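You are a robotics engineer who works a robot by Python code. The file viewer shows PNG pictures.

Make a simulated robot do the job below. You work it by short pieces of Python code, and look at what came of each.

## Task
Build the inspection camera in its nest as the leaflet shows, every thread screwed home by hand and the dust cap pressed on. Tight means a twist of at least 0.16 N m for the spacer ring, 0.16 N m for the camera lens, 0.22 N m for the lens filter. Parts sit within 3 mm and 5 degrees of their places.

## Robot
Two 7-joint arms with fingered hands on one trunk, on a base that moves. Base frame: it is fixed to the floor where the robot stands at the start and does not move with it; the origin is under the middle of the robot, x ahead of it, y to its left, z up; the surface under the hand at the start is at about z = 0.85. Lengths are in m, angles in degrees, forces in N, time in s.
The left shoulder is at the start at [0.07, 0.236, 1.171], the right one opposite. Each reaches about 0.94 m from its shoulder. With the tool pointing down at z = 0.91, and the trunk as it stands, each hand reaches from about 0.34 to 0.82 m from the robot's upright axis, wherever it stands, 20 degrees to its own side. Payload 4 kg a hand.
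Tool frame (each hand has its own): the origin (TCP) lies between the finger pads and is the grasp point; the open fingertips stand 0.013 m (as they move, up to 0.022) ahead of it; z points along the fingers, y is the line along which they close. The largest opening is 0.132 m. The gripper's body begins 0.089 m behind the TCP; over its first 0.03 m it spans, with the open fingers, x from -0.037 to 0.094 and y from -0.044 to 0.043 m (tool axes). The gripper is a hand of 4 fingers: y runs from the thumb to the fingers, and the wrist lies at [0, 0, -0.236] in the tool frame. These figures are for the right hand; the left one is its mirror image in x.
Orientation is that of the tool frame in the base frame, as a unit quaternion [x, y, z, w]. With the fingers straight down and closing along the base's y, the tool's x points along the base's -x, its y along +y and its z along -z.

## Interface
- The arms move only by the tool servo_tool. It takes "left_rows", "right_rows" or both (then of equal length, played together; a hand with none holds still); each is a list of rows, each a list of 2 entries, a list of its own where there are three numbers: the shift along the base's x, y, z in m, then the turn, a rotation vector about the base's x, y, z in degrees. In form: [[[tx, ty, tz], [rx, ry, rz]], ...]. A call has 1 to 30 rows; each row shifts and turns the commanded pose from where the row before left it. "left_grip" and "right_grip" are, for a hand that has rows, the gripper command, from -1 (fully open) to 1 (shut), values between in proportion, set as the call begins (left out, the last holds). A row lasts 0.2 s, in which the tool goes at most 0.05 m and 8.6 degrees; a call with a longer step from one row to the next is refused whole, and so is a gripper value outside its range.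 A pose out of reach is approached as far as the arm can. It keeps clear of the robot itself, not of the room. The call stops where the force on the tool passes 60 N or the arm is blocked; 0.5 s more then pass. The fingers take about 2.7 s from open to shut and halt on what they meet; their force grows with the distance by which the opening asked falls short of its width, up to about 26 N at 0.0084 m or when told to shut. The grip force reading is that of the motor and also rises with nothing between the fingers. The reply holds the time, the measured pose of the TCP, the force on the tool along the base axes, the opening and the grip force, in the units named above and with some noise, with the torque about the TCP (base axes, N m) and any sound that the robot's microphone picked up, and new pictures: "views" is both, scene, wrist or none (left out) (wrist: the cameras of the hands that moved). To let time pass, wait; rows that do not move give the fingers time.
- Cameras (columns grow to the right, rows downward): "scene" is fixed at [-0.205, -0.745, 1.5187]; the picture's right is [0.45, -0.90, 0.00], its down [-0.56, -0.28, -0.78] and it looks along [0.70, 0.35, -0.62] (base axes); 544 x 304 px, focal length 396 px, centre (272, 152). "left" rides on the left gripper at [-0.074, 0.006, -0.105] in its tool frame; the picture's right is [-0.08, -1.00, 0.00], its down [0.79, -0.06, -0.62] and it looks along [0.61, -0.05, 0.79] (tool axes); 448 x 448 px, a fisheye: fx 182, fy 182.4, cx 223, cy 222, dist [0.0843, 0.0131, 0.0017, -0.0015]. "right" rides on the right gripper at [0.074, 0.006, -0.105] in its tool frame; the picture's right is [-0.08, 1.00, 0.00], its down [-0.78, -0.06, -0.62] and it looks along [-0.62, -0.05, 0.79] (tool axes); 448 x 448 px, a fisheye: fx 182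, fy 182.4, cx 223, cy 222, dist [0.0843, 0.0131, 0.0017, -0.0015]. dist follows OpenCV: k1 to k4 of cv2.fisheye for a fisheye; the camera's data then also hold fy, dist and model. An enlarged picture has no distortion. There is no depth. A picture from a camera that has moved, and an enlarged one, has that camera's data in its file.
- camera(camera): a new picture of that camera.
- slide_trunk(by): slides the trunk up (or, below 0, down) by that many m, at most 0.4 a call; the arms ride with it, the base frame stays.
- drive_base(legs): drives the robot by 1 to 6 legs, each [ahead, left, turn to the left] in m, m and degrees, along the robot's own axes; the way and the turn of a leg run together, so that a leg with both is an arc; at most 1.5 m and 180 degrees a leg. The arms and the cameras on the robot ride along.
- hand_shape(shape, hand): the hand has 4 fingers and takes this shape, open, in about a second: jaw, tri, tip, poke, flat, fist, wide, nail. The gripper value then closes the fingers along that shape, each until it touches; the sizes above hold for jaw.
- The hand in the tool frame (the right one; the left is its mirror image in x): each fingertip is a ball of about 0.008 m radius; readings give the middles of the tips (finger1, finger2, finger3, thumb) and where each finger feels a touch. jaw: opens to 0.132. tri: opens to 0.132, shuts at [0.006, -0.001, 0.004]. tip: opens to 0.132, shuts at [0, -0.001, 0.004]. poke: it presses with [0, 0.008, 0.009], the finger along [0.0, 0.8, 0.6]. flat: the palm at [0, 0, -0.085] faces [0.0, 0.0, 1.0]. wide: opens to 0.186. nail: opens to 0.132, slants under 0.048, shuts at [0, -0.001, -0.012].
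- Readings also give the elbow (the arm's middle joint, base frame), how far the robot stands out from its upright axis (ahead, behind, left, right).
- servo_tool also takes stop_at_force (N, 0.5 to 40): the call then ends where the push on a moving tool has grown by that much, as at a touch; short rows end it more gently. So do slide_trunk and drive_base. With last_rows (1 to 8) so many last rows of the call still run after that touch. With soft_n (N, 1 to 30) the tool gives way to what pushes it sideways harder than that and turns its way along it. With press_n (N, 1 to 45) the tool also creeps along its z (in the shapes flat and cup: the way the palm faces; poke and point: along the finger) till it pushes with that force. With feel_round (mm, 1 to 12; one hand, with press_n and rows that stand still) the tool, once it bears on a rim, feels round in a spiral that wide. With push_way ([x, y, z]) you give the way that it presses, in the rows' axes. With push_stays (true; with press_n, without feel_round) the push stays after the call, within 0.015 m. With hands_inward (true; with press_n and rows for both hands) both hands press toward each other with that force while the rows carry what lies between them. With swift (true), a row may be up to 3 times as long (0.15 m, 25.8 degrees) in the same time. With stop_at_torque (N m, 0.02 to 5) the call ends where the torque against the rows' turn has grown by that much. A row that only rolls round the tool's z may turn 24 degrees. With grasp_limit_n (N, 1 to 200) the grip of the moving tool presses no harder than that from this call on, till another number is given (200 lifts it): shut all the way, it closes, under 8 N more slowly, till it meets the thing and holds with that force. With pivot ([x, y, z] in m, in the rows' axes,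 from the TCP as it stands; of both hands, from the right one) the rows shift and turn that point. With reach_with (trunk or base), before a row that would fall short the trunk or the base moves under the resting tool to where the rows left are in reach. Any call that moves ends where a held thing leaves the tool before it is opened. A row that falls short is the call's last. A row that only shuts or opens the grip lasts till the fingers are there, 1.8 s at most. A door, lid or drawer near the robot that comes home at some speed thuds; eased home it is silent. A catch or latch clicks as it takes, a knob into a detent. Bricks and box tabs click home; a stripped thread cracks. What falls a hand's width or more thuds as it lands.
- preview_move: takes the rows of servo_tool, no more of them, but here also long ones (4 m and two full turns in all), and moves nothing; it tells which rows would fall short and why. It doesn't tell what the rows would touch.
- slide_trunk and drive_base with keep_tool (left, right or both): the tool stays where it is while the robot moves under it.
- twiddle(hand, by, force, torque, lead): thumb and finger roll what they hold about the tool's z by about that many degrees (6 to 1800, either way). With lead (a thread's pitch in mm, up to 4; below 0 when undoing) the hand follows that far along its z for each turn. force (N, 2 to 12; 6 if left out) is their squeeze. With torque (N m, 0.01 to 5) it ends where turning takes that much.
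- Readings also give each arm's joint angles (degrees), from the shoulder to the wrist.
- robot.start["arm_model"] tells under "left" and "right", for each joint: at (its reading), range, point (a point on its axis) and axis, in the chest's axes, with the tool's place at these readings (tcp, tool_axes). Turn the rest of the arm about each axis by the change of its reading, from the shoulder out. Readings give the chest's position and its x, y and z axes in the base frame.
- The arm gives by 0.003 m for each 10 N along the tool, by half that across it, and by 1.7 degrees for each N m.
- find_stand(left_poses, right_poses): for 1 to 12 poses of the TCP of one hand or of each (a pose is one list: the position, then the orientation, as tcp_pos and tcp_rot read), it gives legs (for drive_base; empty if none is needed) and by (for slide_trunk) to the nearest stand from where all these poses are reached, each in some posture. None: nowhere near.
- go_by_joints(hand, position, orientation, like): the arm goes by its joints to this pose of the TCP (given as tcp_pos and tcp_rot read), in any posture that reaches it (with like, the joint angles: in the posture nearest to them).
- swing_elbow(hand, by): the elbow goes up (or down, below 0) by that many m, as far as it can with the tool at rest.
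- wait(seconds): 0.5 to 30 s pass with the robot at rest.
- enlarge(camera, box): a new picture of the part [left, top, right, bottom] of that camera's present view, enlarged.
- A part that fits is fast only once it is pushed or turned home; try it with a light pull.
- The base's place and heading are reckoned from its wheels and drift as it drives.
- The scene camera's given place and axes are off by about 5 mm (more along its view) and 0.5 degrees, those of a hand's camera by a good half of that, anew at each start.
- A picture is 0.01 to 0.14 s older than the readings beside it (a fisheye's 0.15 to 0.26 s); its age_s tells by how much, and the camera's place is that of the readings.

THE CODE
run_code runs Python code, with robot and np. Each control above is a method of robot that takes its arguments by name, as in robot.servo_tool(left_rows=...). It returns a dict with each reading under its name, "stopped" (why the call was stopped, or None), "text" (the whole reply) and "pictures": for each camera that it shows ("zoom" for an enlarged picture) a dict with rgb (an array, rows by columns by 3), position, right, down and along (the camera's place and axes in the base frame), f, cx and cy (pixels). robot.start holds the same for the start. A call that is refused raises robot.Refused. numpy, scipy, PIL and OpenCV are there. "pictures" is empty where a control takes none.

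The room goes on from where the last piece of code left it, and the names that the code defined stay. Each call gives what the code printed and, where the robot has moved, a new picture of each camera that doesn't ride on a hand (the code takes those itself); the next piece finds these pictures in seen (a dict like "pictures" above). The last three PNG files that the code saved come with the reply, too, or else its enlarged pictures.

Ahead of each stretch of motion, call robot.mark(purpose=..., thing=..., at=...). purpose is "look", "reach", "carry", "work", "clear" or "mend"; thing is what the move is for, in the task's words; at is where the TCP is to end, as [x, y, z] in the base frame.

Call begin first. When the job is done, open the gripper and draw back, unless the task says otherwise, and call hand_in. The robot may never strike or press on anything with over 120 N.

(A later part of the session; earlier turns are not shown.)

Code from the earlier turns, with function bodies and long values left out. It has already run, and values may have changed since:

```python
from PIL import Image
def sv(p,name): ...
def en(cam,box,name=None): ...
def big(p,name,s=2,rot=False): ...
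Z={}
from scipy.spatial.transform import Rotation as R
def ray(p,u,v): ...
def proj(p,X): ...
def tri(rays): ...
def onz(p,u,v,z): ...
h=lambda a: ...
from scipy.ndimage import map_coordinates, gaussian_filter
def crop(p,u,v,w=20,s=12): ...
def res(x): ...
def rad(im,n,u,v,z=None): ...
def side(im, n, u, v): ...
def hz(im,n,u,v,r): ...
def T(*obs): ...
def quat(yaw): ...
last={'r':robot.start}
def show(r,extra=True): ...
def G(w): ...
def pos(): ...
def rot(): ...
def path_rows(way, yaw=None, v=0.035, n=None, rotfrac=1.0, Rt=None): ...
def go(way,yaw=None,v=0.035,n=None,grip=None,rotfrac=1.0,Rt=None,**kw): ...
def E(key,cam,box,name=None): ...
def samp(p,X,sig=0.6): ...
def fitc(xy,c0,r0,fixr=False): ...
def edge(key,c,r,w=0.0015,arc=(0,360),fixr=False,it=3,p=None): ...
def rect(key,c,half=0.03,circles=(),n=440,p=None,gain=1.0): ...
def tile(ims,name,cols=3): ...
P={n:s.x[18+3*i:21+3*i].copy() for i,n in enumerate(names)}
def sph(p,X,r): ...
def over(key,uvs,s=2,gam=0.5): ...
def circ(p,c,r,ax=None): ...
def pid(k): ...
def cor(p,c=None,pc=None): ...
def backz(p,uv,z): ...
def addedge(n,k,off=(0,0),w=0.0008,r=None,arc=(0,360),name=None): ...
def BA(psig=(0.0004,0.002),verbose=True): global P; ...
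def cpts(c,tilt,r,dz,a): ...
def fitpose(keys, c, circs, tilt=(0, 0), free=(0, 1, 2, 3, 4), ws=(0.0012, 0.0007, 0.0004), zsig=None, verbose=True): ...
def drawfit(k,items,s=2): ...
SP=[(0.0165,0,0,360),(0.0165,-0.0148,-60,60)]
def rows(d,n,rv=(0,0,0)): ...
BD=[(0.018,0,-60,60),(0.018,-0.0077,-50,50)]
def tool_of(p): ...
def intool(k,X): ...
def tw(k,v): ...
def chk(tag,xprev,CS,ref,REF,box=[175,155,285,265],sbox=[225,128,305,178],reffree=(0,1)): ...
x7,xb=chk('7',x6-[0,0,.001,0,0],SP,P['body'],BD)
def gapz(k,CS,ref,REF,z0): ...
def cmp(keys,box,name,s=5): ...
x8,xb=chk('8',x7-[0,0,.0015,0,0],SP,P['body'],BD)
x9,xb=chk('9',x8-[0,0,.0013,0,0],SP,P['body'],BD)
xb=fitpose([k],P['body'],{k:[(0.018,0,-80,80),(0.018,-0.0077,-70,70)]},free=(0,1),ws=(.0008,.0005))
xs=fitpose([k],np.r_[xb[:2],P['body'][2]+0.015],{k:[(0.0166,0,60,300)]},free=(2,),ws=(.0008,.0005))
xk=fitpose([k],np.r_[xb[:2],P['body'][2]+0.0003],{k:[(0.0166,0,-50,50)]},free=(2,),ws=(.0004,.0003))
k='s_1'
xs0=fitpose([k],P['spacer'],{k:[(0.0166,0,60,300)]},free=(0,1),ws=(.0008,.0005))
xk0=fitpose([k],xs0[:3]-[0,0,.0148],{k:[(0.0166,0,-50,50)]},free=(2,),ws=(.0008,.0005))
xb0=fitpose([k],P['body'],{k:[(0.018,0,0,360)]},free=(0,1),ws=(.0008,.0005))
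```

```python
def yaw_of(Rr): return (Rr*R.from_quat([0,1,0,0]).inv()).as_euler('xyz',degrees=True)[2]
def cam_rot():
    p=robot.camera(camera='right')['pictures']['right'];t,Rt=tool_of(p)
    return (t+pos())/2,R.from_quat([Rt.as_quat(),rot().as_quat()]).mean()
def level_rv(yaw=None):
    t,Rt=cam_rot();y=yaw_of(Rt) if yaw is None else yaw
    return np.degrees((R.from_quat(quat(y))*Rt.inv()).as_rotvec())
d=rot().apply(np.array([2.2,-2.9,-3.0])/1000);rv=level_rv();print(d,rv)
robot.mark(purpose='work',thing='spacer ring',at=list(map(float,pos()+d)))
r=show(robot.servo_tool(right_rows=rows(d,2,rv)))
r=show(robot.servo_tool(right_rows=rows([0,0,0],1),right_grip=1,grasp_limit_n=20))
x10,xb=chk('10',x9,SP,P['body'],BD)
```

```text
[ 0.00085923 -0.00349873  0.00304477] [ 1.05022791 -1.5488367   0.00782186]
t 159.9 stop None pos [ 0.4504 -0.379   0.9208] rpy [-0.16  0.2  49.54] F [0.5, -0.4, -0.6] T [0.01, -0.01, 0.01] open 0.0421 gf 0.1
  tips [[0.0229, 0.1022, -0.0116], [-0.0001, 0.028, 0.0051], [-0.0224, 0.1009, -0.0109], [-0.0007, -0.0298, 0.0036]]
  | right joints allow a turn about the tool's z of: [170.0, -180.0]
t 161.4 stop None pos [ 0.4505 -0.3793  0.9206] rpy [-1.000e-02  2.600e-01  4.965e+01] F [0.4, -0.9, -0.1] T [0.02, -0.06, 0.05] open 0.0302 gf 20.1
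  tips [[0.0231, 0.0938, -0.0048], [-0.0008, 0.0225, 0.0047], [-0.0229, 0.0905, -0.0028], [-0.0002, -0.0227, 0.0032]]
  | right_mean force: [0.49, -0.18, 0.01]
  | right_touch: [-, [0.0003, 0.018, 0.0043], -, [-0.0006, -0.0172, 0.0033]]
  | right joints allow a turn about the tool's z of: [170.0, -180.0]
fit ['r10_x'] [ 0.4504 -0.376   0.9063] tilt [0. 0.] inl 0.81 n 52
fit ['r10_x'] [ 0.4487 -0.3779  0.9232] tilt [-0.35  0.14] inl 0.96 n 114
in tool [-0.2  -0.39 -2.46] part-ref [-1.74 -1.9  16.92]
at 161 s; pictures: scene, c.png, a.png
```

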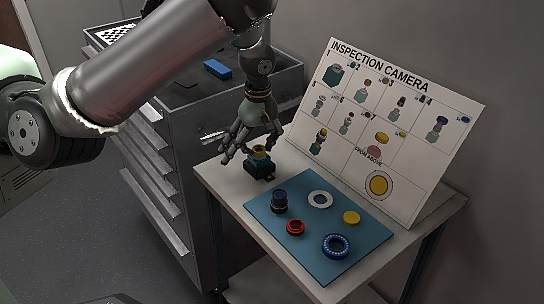

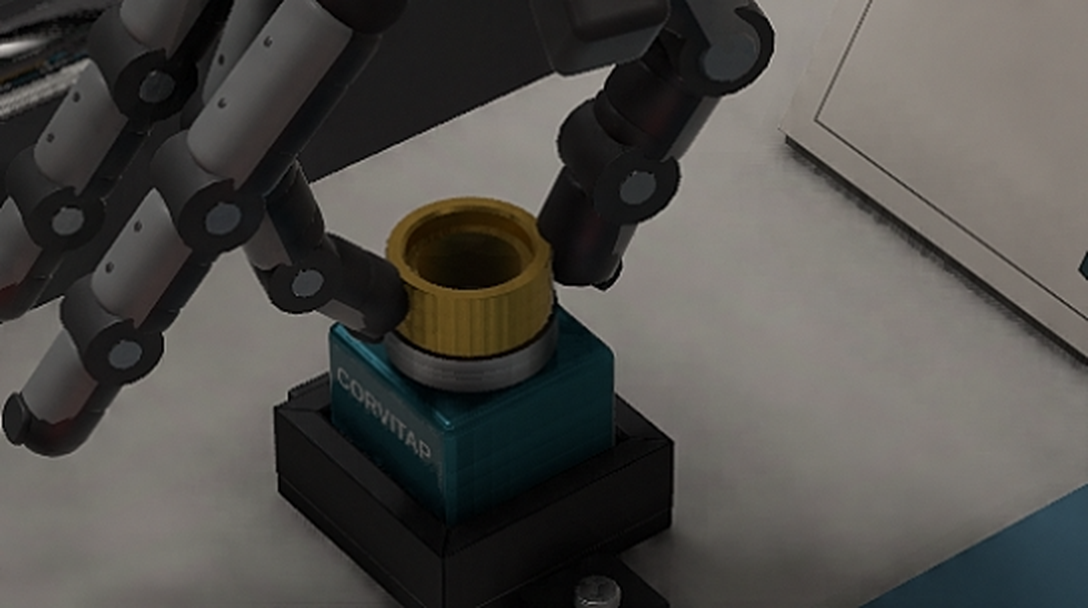

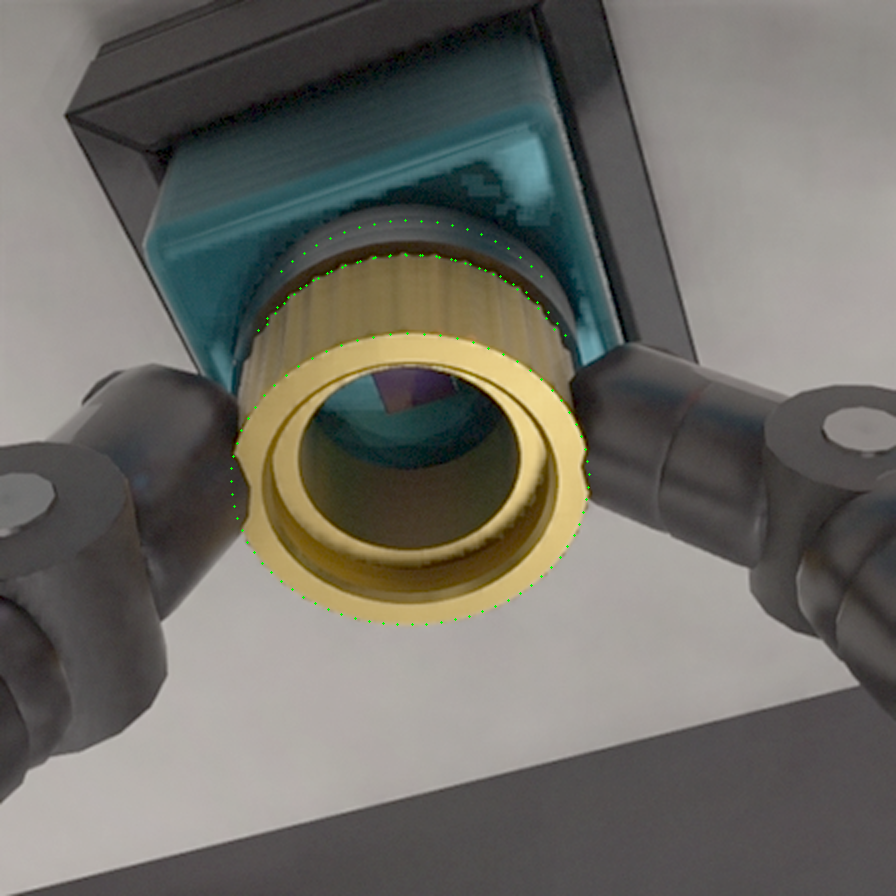

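```python
r=show(robot.servo_tool(right_rows=rows([0,0,0],30,(0,0,-36)),stop_at_torque=0.2))
def torq(n=4):
    T_=[robot.wait(seconds=0.5) for _ in range(n)];last['r']=T_[-1]
    print('torque',np.mean([t['right_wrist_torque'] for t in T_],0).round(3),[t['right_wrist_torque'][2] for t in T_],'F',T_[-1].get('right_mean force'))
torq(3)
E('s11','scene',[225,128,305,178]);E('r11_x','right',[175,155,285,265],'a.png')
cmp(['s10','s11'],(150,85,320,215),'b.png',4)
```

```text
t 170.2 stop stopped in row 24 (right hand): the torque grew by the amount asked; the commanded pose is now the measured one pos [ 0.4453 -0.3795  0.9203] rpy [-2.000e-02  4.700e-01  2.201e+01] F [-4.5, -2.0, 0.9] T [-0.03, 0.04, 0.08] open 0.0269 gf 20.4
  tips [[0.0231, 0.0783, 0.0032], [-0.0001, 0.0186, 0.005], [-0.0228, 0.0782, 0.004], [0.0001, -0.0209, 0.0034]]
  | right_touch: [-, [-0.0031, 0.0152, 0.0041], -, [-0.0027, -0.0154, 0.0033]]
  | right joints allow a turn about the tool's z of: [140.0, -200.0]
  | stopped in row 24 (right hand): the torque grew by the amount asked; the commanded pose is now the measured one
torque [0.007 0.033 0.07 ] [0.07, 0.09, 0.05] F [-4.98, -2.5, 1.09]
at 172 s; pictures: scene, a.png, b.png
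```

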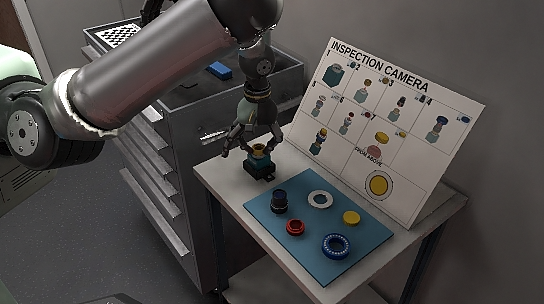

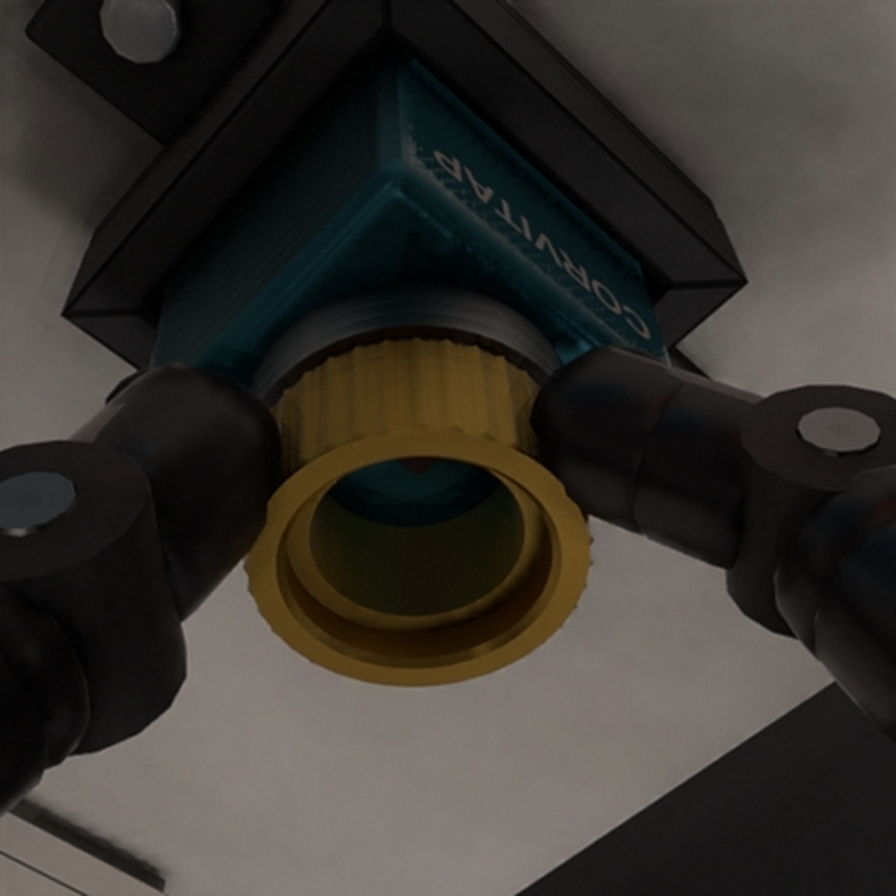

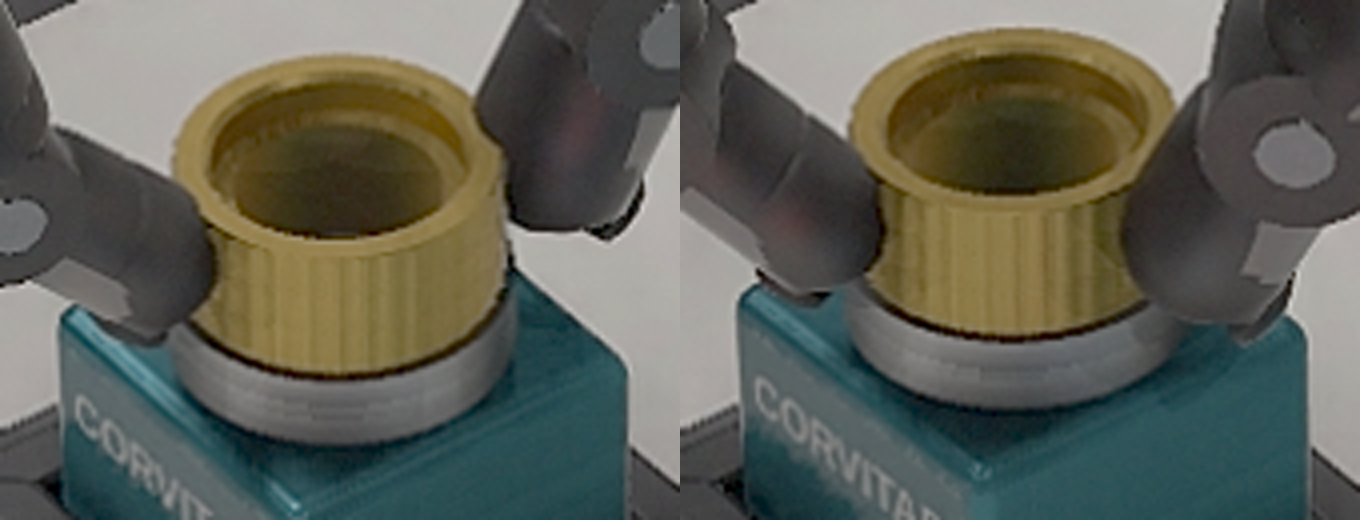

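```python
E('s11b','scene',[235,138,285,178])
robot.mark(purpose='mend',thing='spacer ring',at=list(map(float,pos())))
r=show(robot.servo_tool(right_rows=rows([0,0,0],1),right_grip=G(0.044)))
E('s12','scene',[235,138,285,178]);E('r12_x','right',[175,155,285,265],'a.png')
cmp(['s9b','s11b','s12'],(130,30,400,290),'b.png',2)
```

```text
t 173.8 stop None pos [ 0.4458 -0.3795  0.9202] rpy [-0.    0.58 21.68] F [1.3, -1.1, 0.4] T [0.03, 0.02, -0.01] open 0.0456 gf 0.0
  tips [[0.0227, 0.0973, -0.0069], [-0.0006, 0.0301, 0.0049], [-0.0221, 0.1023, -0.0124], [0.0001, -0.032, 0.0027]]
  | right_mean force: [-2.55, -1.56, 0.9]
  | right joints allow a turn about the tool's z of: [140.0, -200.0]
at 174 s; pictures: scene, a.png, b.png
```

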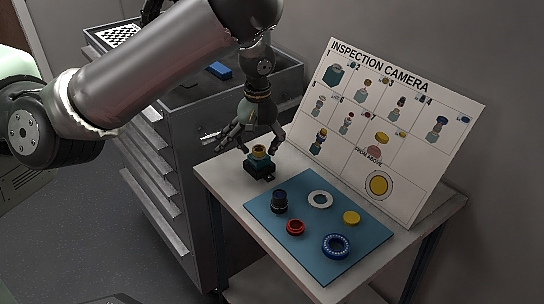

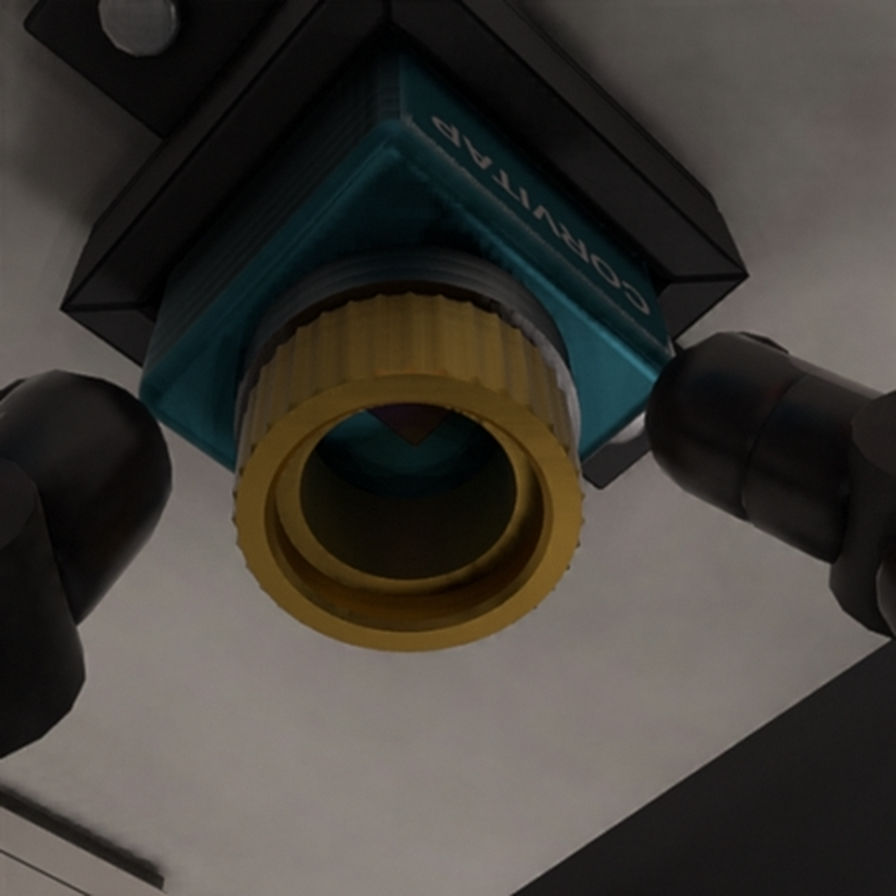

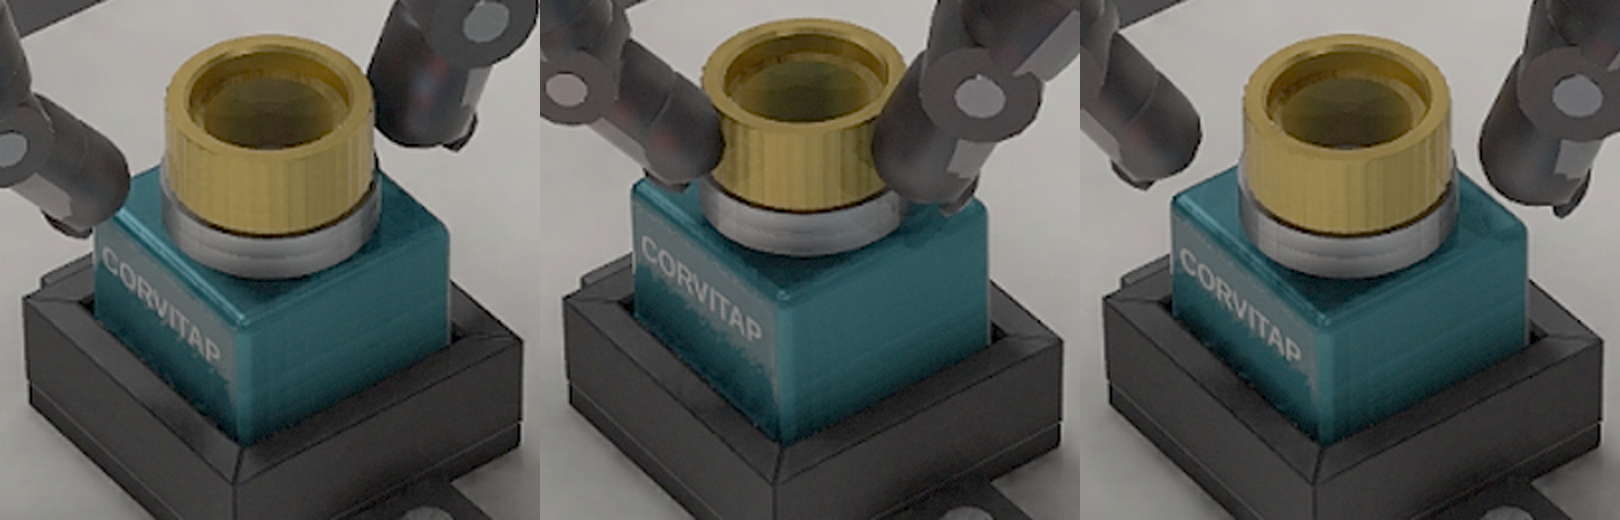

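```python
def unwrap(k,x,r,dzs,angs):
    p=cor(Z[k]);X=np.stack([cpts(x[:3],x[3:5],r,dz,np.radians(angs)) for dz in dzs]);return samp(p,X,0.5)
def unwrap_r(k,x,rs,angs):
    p=cor(Z[k]);X=np.stack([cpts(x[:3],x[3:5],r,0,np.radians(angs)) for r in rs]);return samp(p,X,0.5)
x12=fitpose(['r12_x'],[0.450,-0.377,0.9225],{'r12_x':SP},ws=(.0015,.001,.0007,.0004));print(intool('r12_x',x12))
ang=np.arange(0,360,0.25);ims=[]
for k,x in(('r9_x',x9),('r10_x',x10),('r12_x',x12)):
    S=unwrap_r(k,x,np.arange(0.0155,0.0180,0.00005),ang);S2=unwrap(k,x,0.0166,np.arange(0,-0.016,-0.0002),ang)
    ims+= [S,S2]
    prof=np.nan_to_num(S[20:28].sum(-1).mean(0));prof-=gaussian_filter(prof,30,mode='wrap')
    F=np.fft.rfft(np.clip(prof,-1.5,1.5));j=np.argmax(np.abs(F[20:70]))+20;print(k,j,np.degrees(np.angle(F[j]))/j,np.abs(F[j]))
im=np.nan_to_num(np.vstack(ims));Image.fromarray(np.clip(im*18,0,255).astype(np.uint8)).save('a.png')
```

```text
fit ['r12_x'] [ 0.4504 -0.3776  0.9231] tilt [-0.19  0.42] inl 0.91 n 117
[-4.84 -0.82 -1.3 ]
r9_x 36 -2.6633779018417507 415.38635726256325
r10_x 36 -2.5652712237775948 202.29363394510796
r12_x 36 -1.9110359610684908 512.247331064357
at 174 s; pictures: a.png
```

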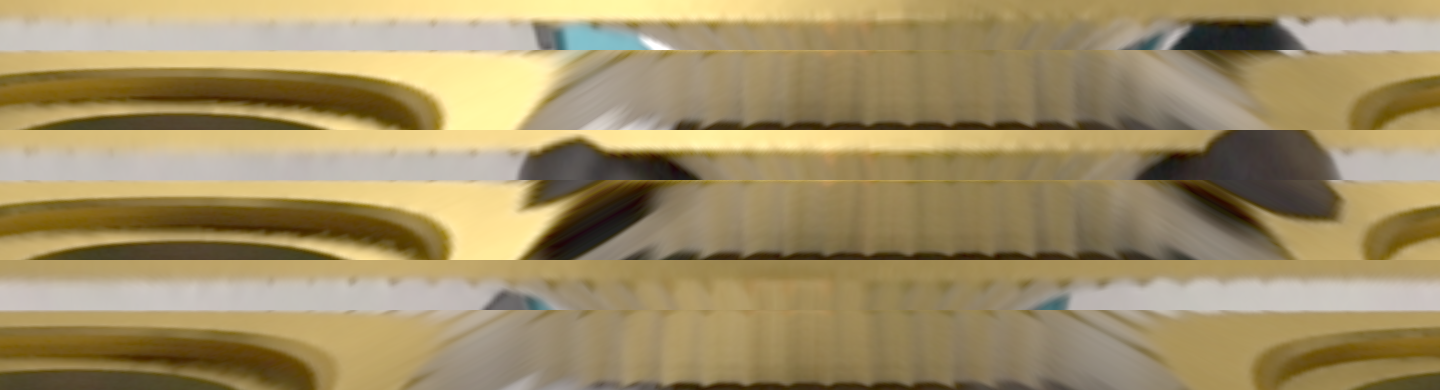

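```python
_pos,_rot=pos,rot
def sync():
    t,Rt=cam_rot();last['r']=dict(last['r']);last['r']['right_tcp_pos']=list(t);last['r']['right_tcp_rot']=list(Rt.as_quat())
MAT=0.8575
sync();p0=pos()
tg=np.r_[P['lens'][:2],0.898]-R.from_quat(quat(20)).apply([0,-0.0006,0])
robot.mark(purpose='reach',thing='camera lens',at=list(map(float,tg)))
r=go([p0+[0,0,0.05],tg+[0,0,0.07],tg],yaw=20,v=0.03,grip=G(0.056),views='wrist')
big(r['pictures']['right'],'b.png')
E('r13_x','right',[165,150,295,280]);E('s13','scene',[240,165,320,225],'c.png')
LN=[(0.0159,0,0,360),(0.0199,-0.0252,-70,70),(0.0199,-0.0452,-50,50)]
x13=fitpose(['r13_x'],P['lens'],{'r13_x':LN[:1]},free=(0,1,2));print(intool('r13_x',x13))
Image.fromarray(drawfit('r13_x',[(x13,LN)])).save('a.png')
```

```text
t 176.4 stop None pos [ 0.3451 -0.4851  0.8978] rpy [-0.11  0.02 19.92] F [0.7, 0.5, -0.4] T [0.01, -0.02, 0.01] open 0.0564 gf 0.1
  tips [[0.023, 0.1011, -0.0109], [0.0002, 0.036, 0.0052], [-0.0235, 0.1013, -0.0107], [0.0002, -0.0379, 0.0022]]
  | right joints allow a turn about the tool's z of: [160.0, -190.0]
fit ['r13_x'] [ 0.347  -0.4858  0.9033] tilt [0. 0.] inl 0.86 n 63
[-2.06 -2.04 -5.06]
at 176 s; pictures: scene, b.png, c.png, a.png
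```

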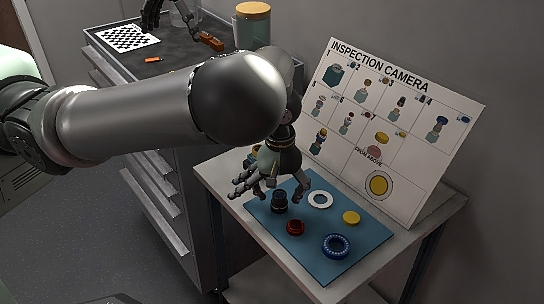

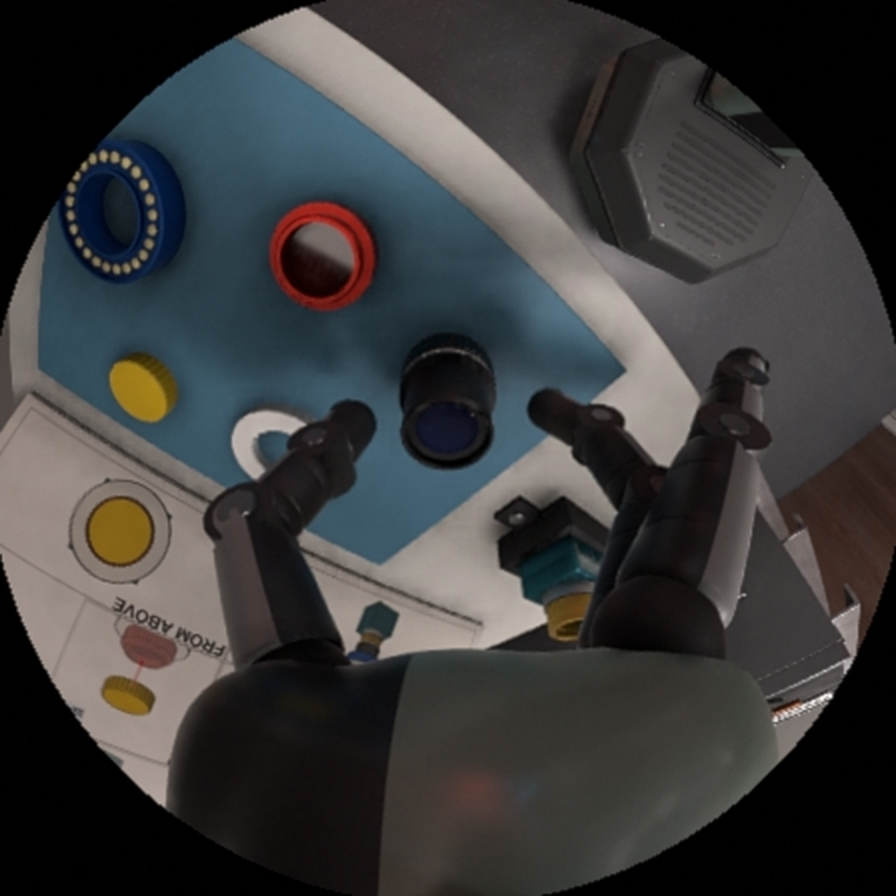

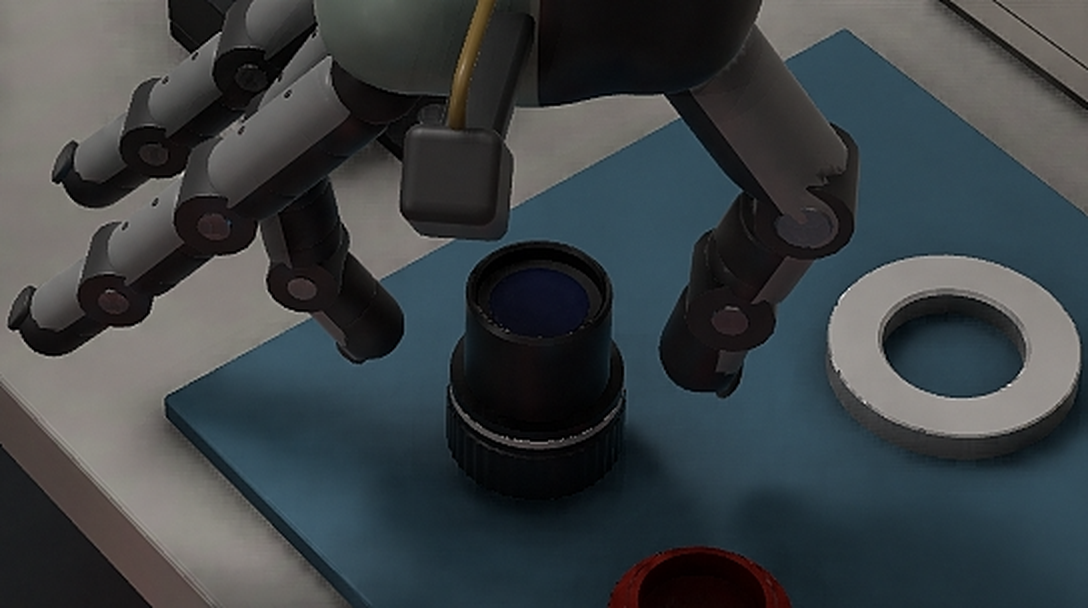

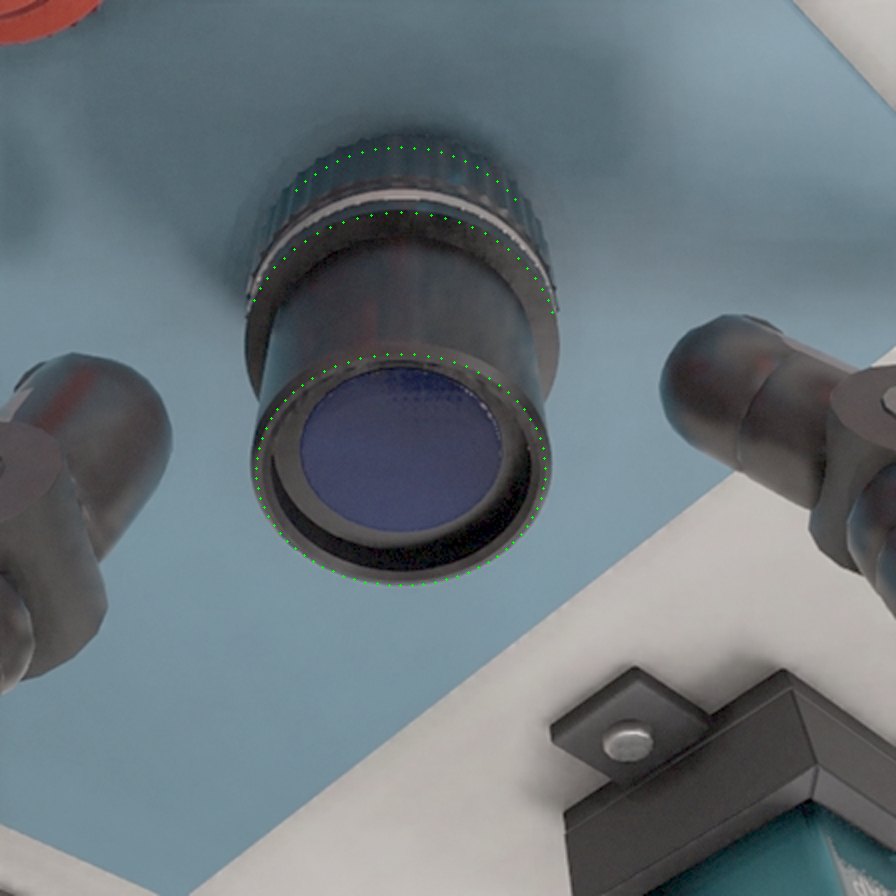

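```python
def feat(k,x,r,dz,a0,a1,w=0.0008):
    xx=fitpose([k],np.r_[x[:2],x[2]+dz],{k:[(r,0,a0,a1)]},free=(2,),ws=(w,0.0004),verbose=False);return (xx[2]-x[2])*1000
RIM=[(0.0159,0,70,290)]
XL={}
for k in('r13_x','r2_lens','r3_lens','s_3','s13'):
    XL[k]=fitpose([k],P['lens']+([0,-.0008,0] if k in('r13_x','r3_lens') else 0),{k:RIM},free=(0,1),ws=(.0008,.0005,.0003))
    c,rg,_,fr,sd=edge(k,np.r_[XL[k][:2],P['lens'][2]-0.0042],0.0110,w=0.0012);print('  glass',((c-XL[k][:3])*1000).round(2),round(rg*1000,2),fr)
print(intool('r13_x',XL['r13_x']))
LN=[(0.0159,0,70,290),(0.011,-0.0042,0,360),(0.0199,-0.0252,-70,70),(0.0199,-0.0452,-50,50)]
Image.fromarray(drawfit('r13_x',[(XL['r13_x'],LN)])).save('a.png')
Image.fromarray(drawfit('s13',[(XL['s13'],LN)])).save('b.png')
```

```text
fit ['r13_x'] [ 0.3428 -0.4869  0.9078] tilt [0. 0.] inl 0.98 n 55
  glass [ 0.7   0.13 -4.2 ] 10.98 0.9555555555555556
fit ['r2_lens'] [ 0.3444 -0.4857  0.9078] tilt [0. 0.] inl 0.9 n 51
  glass [-0.15  0.05 -4.2 ] 10.94 0.9777777777777777
fit ['r3_lens'] [ 0.3442 -0.4859  0.9078] tilt [0. 0.] inl 0.83 n 54
  glass [-0.43 -0.67 -4.2 ] 10.99 0.8444444444444444
fit ['s_3'] [ 0.3447 -0.4857  0.9078] tilt [0. 0.] inl 0.78 n 50
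  glass [ 0.74  0.3  -4.2 ] 10.99 0.9222222222222223
fit ['s13'] [ 0.3448 -0.4856  0.9078] tilt [0. 0.] inl 0.93 n 54
  glass [ 0.91  0.37 -4.2 ] 10.85 0.9222222222222223
[ 2.26 -1.68 -9.6 ]
at 176 s; pictures: a.png, b.png
```

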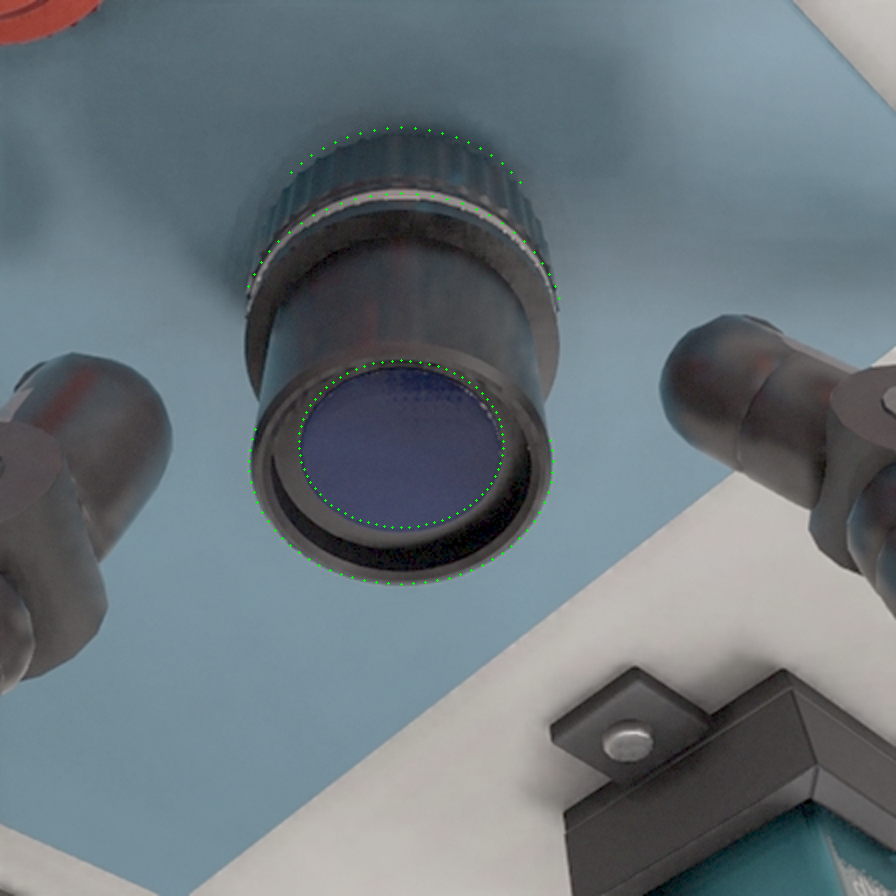

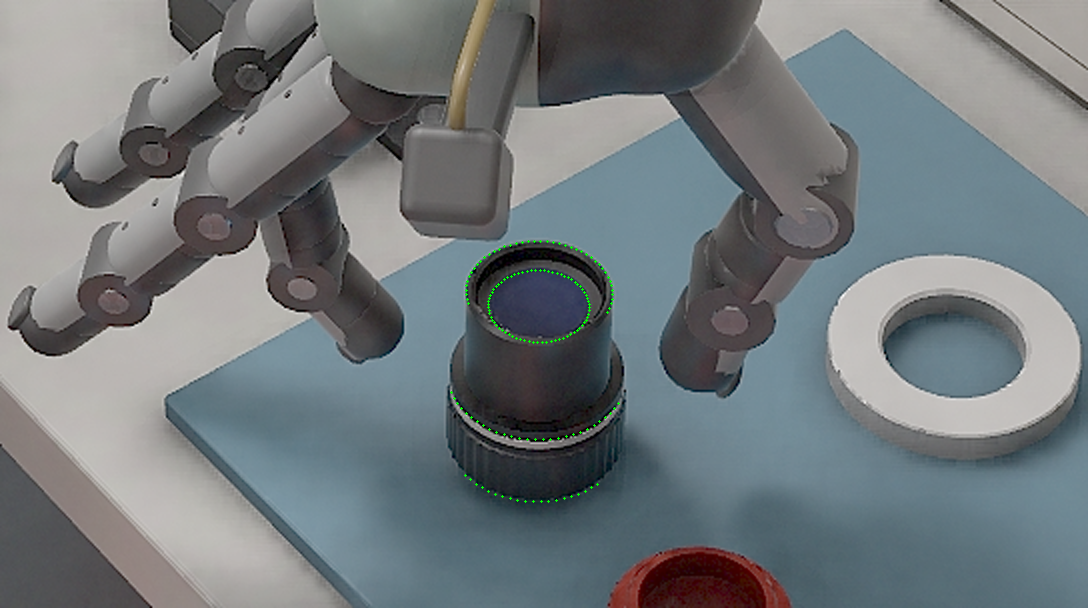

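```python
SP=[(0.01663,0,0,360),(0.01663,-0.0148,-60,60)]
LN=[(0.0159,0,70,290),(0.01097,-0.0033,40,320)]
for k in('r13_x','r2_lens','r3_lens'):
    x=fitpose([k],XL[k][:3],{k:LN},free=(0,1,2),ws=(.0005,.0003));print(intool(k,x))
k='r13_x';x13=fitpose([k],XL[k][:3],{k:LN},free=(0,1,2),ws=(.0005,.0003))
xs=XL['s13']
for kk,xx in(('s13',xs),('r13_x',x13)):
    print(kk,'knurl bottom',feat(kk,xx,0.0197,-0.0447,-50,50),'white lower',feat(kk,xx,0.0195,-0.0275,-50,50,.0005),'white upper',feat(kk,xx,0.0195,-0.0255,-50,50,.0005))
# sides
print(fitpose([k],x13[:3]-[0,0,.0235],{k:[(0.0192,0,75,110),(0.0192,0,250,285)]},free=(0,1,2),ws=(.0008,.0004)))
Image.fromarray(drawfit(k,[(x13,LN+[(0.0192,-0.0235,-110,110),(0.0197,-0.0447,-60,60)])])).save('a.png')
```

```text
fit ['r13_x'] [ 0.3435 -0.4868  0.9071] tilt [0. 0.] inl 0.95 n 113
[ 1.59 -1.75 -8.85]
fit ['r2_lens'] [ 0.3444 -0.4854  0.9083] tilt [0. 0.] inl 0.77 n 121
[ 69.6  -41.4   25.59]
fit ['r3_lens'] [ 0.3441 -0.486   0.9076] tilt [0. 0.] inl 0.92 n 120
[ 47.16 -67.12 -11.28]
fit ['r13_x'] [ 0.3435 -0.4868  0.9071] tilt [0. 0.] inl 0.95 n 113
s13 knurl bottom -44.91060697465454 white lower -28.64582785400738 white upper -26.24980705171098
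r13_x knurl bottom -44.70593491132735 white lower -28.01436535157553 white upper -25.487280980960314
fit ['r13_x'] [ 0.3438 -0.4866  0.8829] tilt [0. 0.] inl 1.0 n 18
[ 0.34379198 -0.48661097  0.88292324  0.          0.        ]
at 176 s; pictures: a.png
```

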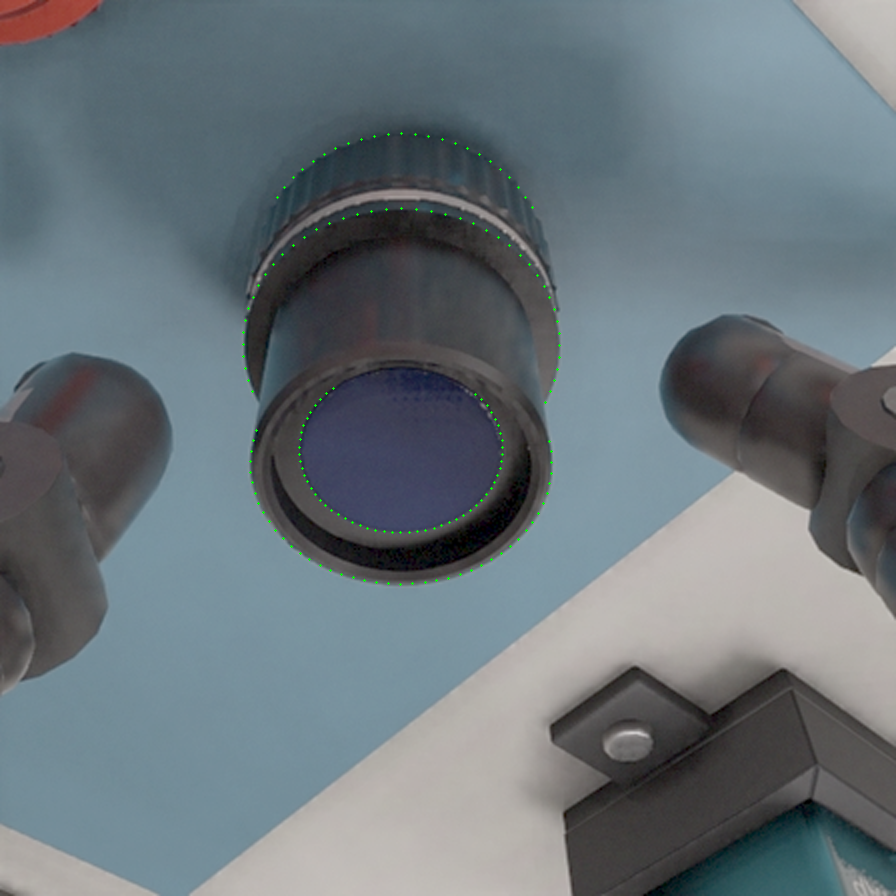

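```python
LN=[(0.0159,0,70,290),(0.01097,-0.0033,40,320),(0.0192,-0.0237,-105,105),(0.0197,-0.0448,-45,45)]
d=rot().apply(np.array([1.4,-1.15,23.2])/1000);tg=pos()+d
robot.mark(purpose='reach',thing='camera lens',at=list(map(float,tg)))
r=go([tg],n=4)
def held(tag,guess_tool,CS,box=[160,150,300,290],free=(0,1,2,3,4),ws=(.001,.0006,.0004),name='a.png'):
    k='r%s_x'%tag;E(k,'right',box);x=fitpose([k],tw(k,np.array(guess_tool)/1000),{k:CS},free=free,ws=ws)
    print('in tool',intool(k,x));Image.fromarray(drawfit(k,[(x,CS)])).save(name);return x
x14=held('14',[0.2,-.6,-32],LN,box=[155,165,305,315],free=(0,1,2))
```

```text
t 177.6 stop None pos [ 0.3457 -0.4864  0.874 ] rpy [-0.13 -0.09 20.04] F [0.8, 0.2, -0.5] T [0.0, 0.0, -0.01] open 0.0564 gf 0.0
  tips [[0.023, 0.1011, -0.0109], [0.0002, 0.036, 0.0052], [-0.0235, 0.1013, -0.0107], [0.0002, -0.0379, 0.0022]]
  | right joints allow a turn about the tool's z of: [160.0, -190.0]
fit ['r14_x'] [ 0.3421 -0.487   0.9067] tilt [0. 0.] inl 0.62 n 148
in tool [  1.19  -1.68 -32.79]
at 178 s; pictures: scene, a.png
```

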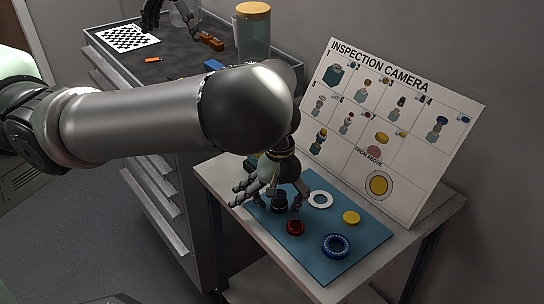

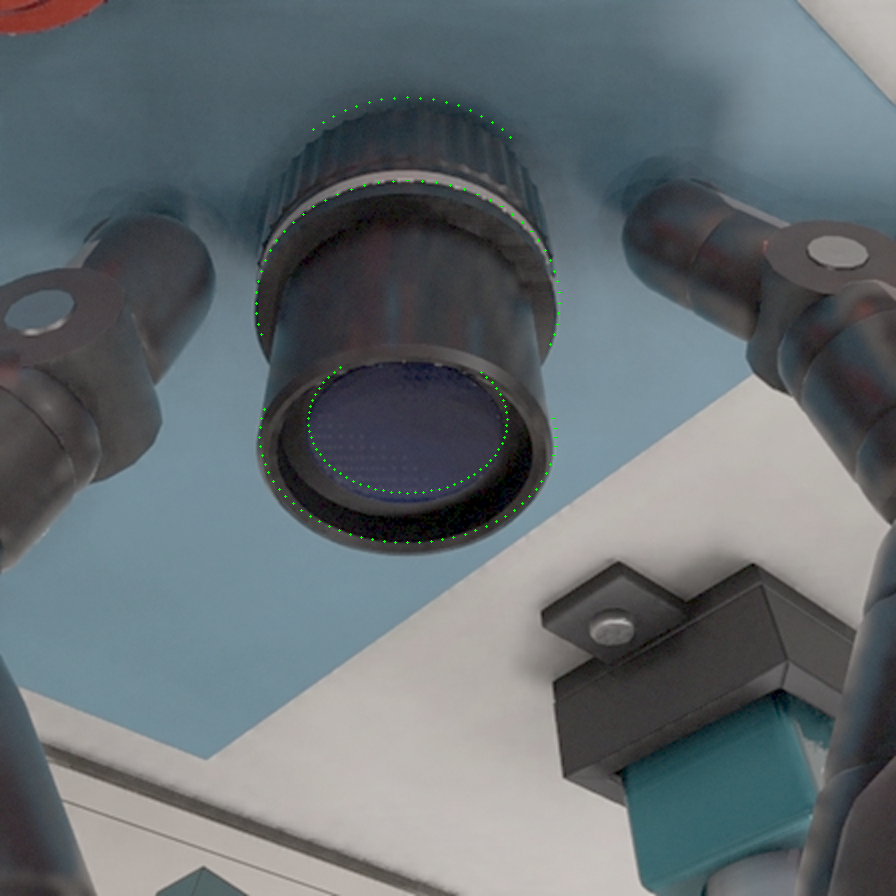

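```python
def search(k,c,CS,tilt=(0,0),rxy=0.003,rz=0.003,step=0.0003):
    p=cor(Z[k]);im=np.sqrt(p['rgb'].astype(float))
    gx=np.stack([gaussian_filter(im[...,ch],1.0,order=(0,1)) for ch in range(3)],-1);gy=np.stack([gaussian_filter(im[...,ch],1.0,order=(1,0)) for ch in range(3)],-1)
    c=np.array(c[:3],float);d=p['position']-c;az=np.arctan2(d[1],d[0]);Xs=[];Ns=[]
    for r,dz,a0,a1 in CS:
        a=az+np.radians(np.arange(a0,a1,5.));X=cpts(c,tilt,r,dz,a);t=proj(p,cpts(c,tilt,r,dz,a+.01))-proj(p,X);nn=np.stack([t[:,1],-t[:,0]],1);Xs.append(X);Ns.append(nn/np.linalg.norm(nn,axis=1)[:,None])
    X=np.vstack(Xs);N=np.vstack(Ns);g=np.arange(-rxy,rxy+1e-9,step);gz=np.arange(-rz,rz+1e-9,0.0005) if rz else np.zeros(1)
    D=np.stack(np.meshgrid(g,g,gz,indexing='ij'),-1).reshape(-1,3)
    uv=np.rint(proj(p,(X[None]+D[:,None]).reshape(-1,3))).astype(int);H,W=im.shape[:2]
    u=np.clip(uv[:,0],0,W-1).reshape(len(D),-1);v=np.clip(uv[:,1],0,H-1).reshape(len(D),-1)
    S=np.linalg.norm(gx[v,u]*N[None,:,0,None]+gy[v,u]*N[None,:,1,None],axis=-1);S=np.sqrt(S).mean(1)
    return c+D[S.argmax()]
def held(tag,guess_tool,CS,box=[160,150,300,290],free=(0,1,2,3,4),ws=(.0006,.0004,.0003),name='a.png',tilt=(0,0),new=True):
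    k='r%s_x'%tag
    if new: E(k,'right',box)
    c=search(k,tw(k,np.array(guess_tool)/1000),CS,tilt);x=fitpose([k],c,{k:CS},free=free,ws=ws,tilt=tilt)
    print('in tool',intool(k,x));Image.fromarray(drawfit(k,[(x,CS)])).save(name);return x
x14=held('14',[0.2,-.6,-32],LN,new=False)
print('knurl centre in tool',intool('r14_x',cpts(x14[:3],x14[3:],0,-0.036,np.zeros(1))[0]))
```

```text
fit ['r14_x'] [ 0.3434 -0.4868  0.9073] tilt [-0.17 -0.38] inl 0.81 n 176
in tool [ -0.08  -1.94 -33.41]
knurl centre in tool [-0.2  -2.05  2.59]
at 178 s; pictures: a.png
```

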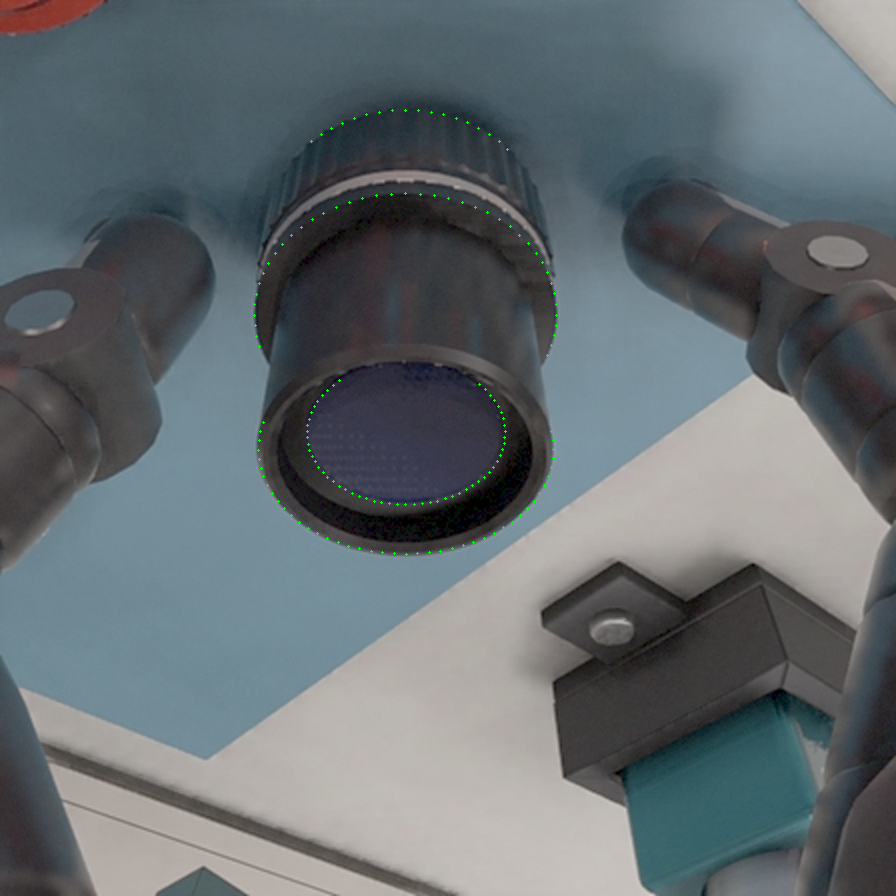

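```python
d=rot().apply([0,-0.0012,-0.0008])
r=show(robot.servo_tool(right_rows=rows(d,1)+rows([0,0,0],5),right_grip=1,grasp_limit_n=12))
x15=held('15',[0,-.6,-32.6],LN,box=[155,165,305,315])
```

```text
t 179.3 stop None pos [ 0.3454 -0.4878  0.8741] rpy [-0.13 -0.09 20.04] F [-0.2, -0.2, 1.0] T [-0.04, 0.0, -0.01] open 0.0359 gf 11.7
  tips [[0.0228, 0.093, -0.0044], [0.0004, 0.0242, 0.0051], [-0.0228, 0.0942, -0.0057], [0.0006, -0.0273, 0.0023]]
  | right_mean force: [0.04, -0.22, 0.09]
  | right_touch: [-, [-0.0007, 0.0191, 0.0057], -, [-0.0011, -0.0207, 0.0034]]
  | right joints allow a turn about the tool's z of: [160.0, -190.0]
fit ['r15_x'] [ 0.3447 -0.4872  0.908 ] tilt [ 0.06 -0.  ] inl 0.83 n 174
in tool [ -0.64  -1.28 -33.75]
at 179 s; pictures: scene, a.png
```

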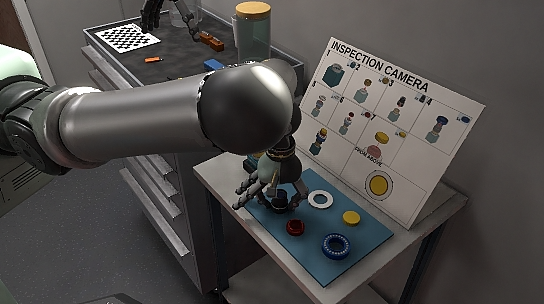

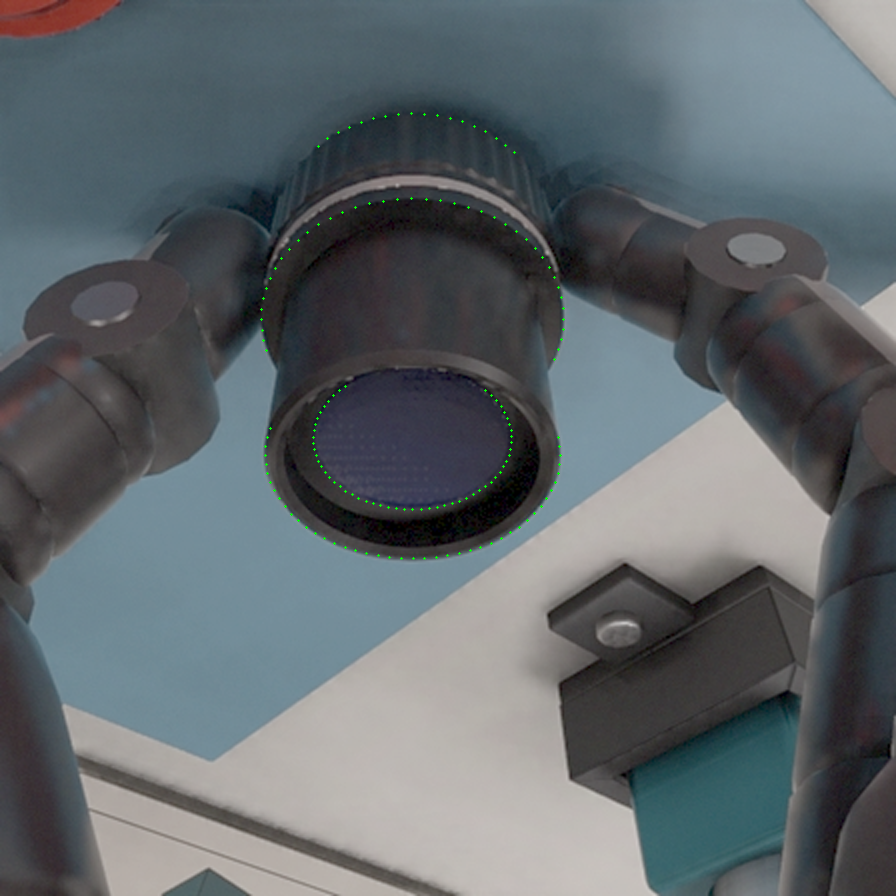

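```python
AX=np.array([0.4502,-0.3769]);ZSP=0.9213
sync();p0=pos();Rn=R.from_quat(quat(-50))
tg=np.r_[AX,ZSP+0.0166+0.006]-Rn.apply([-0.0006,-0.0013,0])
robot.mark(purpose='carry',thing='camera lens',at=list(map(float,tg)))
r=go([p0+[0,0,0.105],tg+[0,0,0.03],tg],yaw=-50,v=0.022,rotfrac=0.85)
x16=held('16',[-.6,-1.3,-33.7],LN,box=[155,150,305,300])
E('s16','scene',[225,110,305,170])
k='r16_x';SPT=[(0.01663,0,-55,55),(0.01663,-0.0148,-55,55),(0.018,-0.015-0.0077,-50,50)]
xb=fitpose([k],search(k,np.r_[AX,ZSP],SPT,rz=0,rxy=.002),{k:SPT},free=(0,1),ws=(.0005,.0003))
def bottom(x,L): return cpts(x[:3],x[3:],0,-L,np.zeros(1))[0]
print('bottom-ref',((bottom(x16,.05)-xb[:3])*1000).round(2))
Image.fromarray(drawfit(k,[(x16,LN),(xb,SPT)])).save('a.png')
Image.fromarray(drawfit('s16',[(x16,LN),(np.r_[AX,ZSP,0,0],SP)])).save('b.png')
```

```text
t 183.4 stop None pos [ 0.4523 -0.3752  0.9461] rpy [ -0.21  -0.35 -50.05] F [-0.1, 0.5, -1.2] T [-0.02, 0.04, 0.01] open 0.0345 gf 12.0
  tips [[0.0236, 0.0832, 0.0023], [0.0004, 0.0242, 0.0051], [-0.023, 0.0777, 0.0034], [-0.0003, -0.0272, 0.0027]]
  | right_touch: [-, [-0.0003, 0.0186, 0.005], -, [-0.0009, -0.0205, 0.0033]]
  | right joints allow a turn about the tool's z of: [70.0, -280.0]
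fit ['r16_x'] [ 0.4507 -0.3778  0.9793] tilt [ 0.36 -0.02] inl 0.87 n 188
in tool [ -1.34  -1.45 -33.73]
fit ['r16_x'] [ 0.4507 -0.3772  0.9213] tilt [0. 0.] inl 0.84 n 80
bottom-ref [ 0.1  -0.29  8.02]
at 183 s; pictures: scene, a.png, b.png
```

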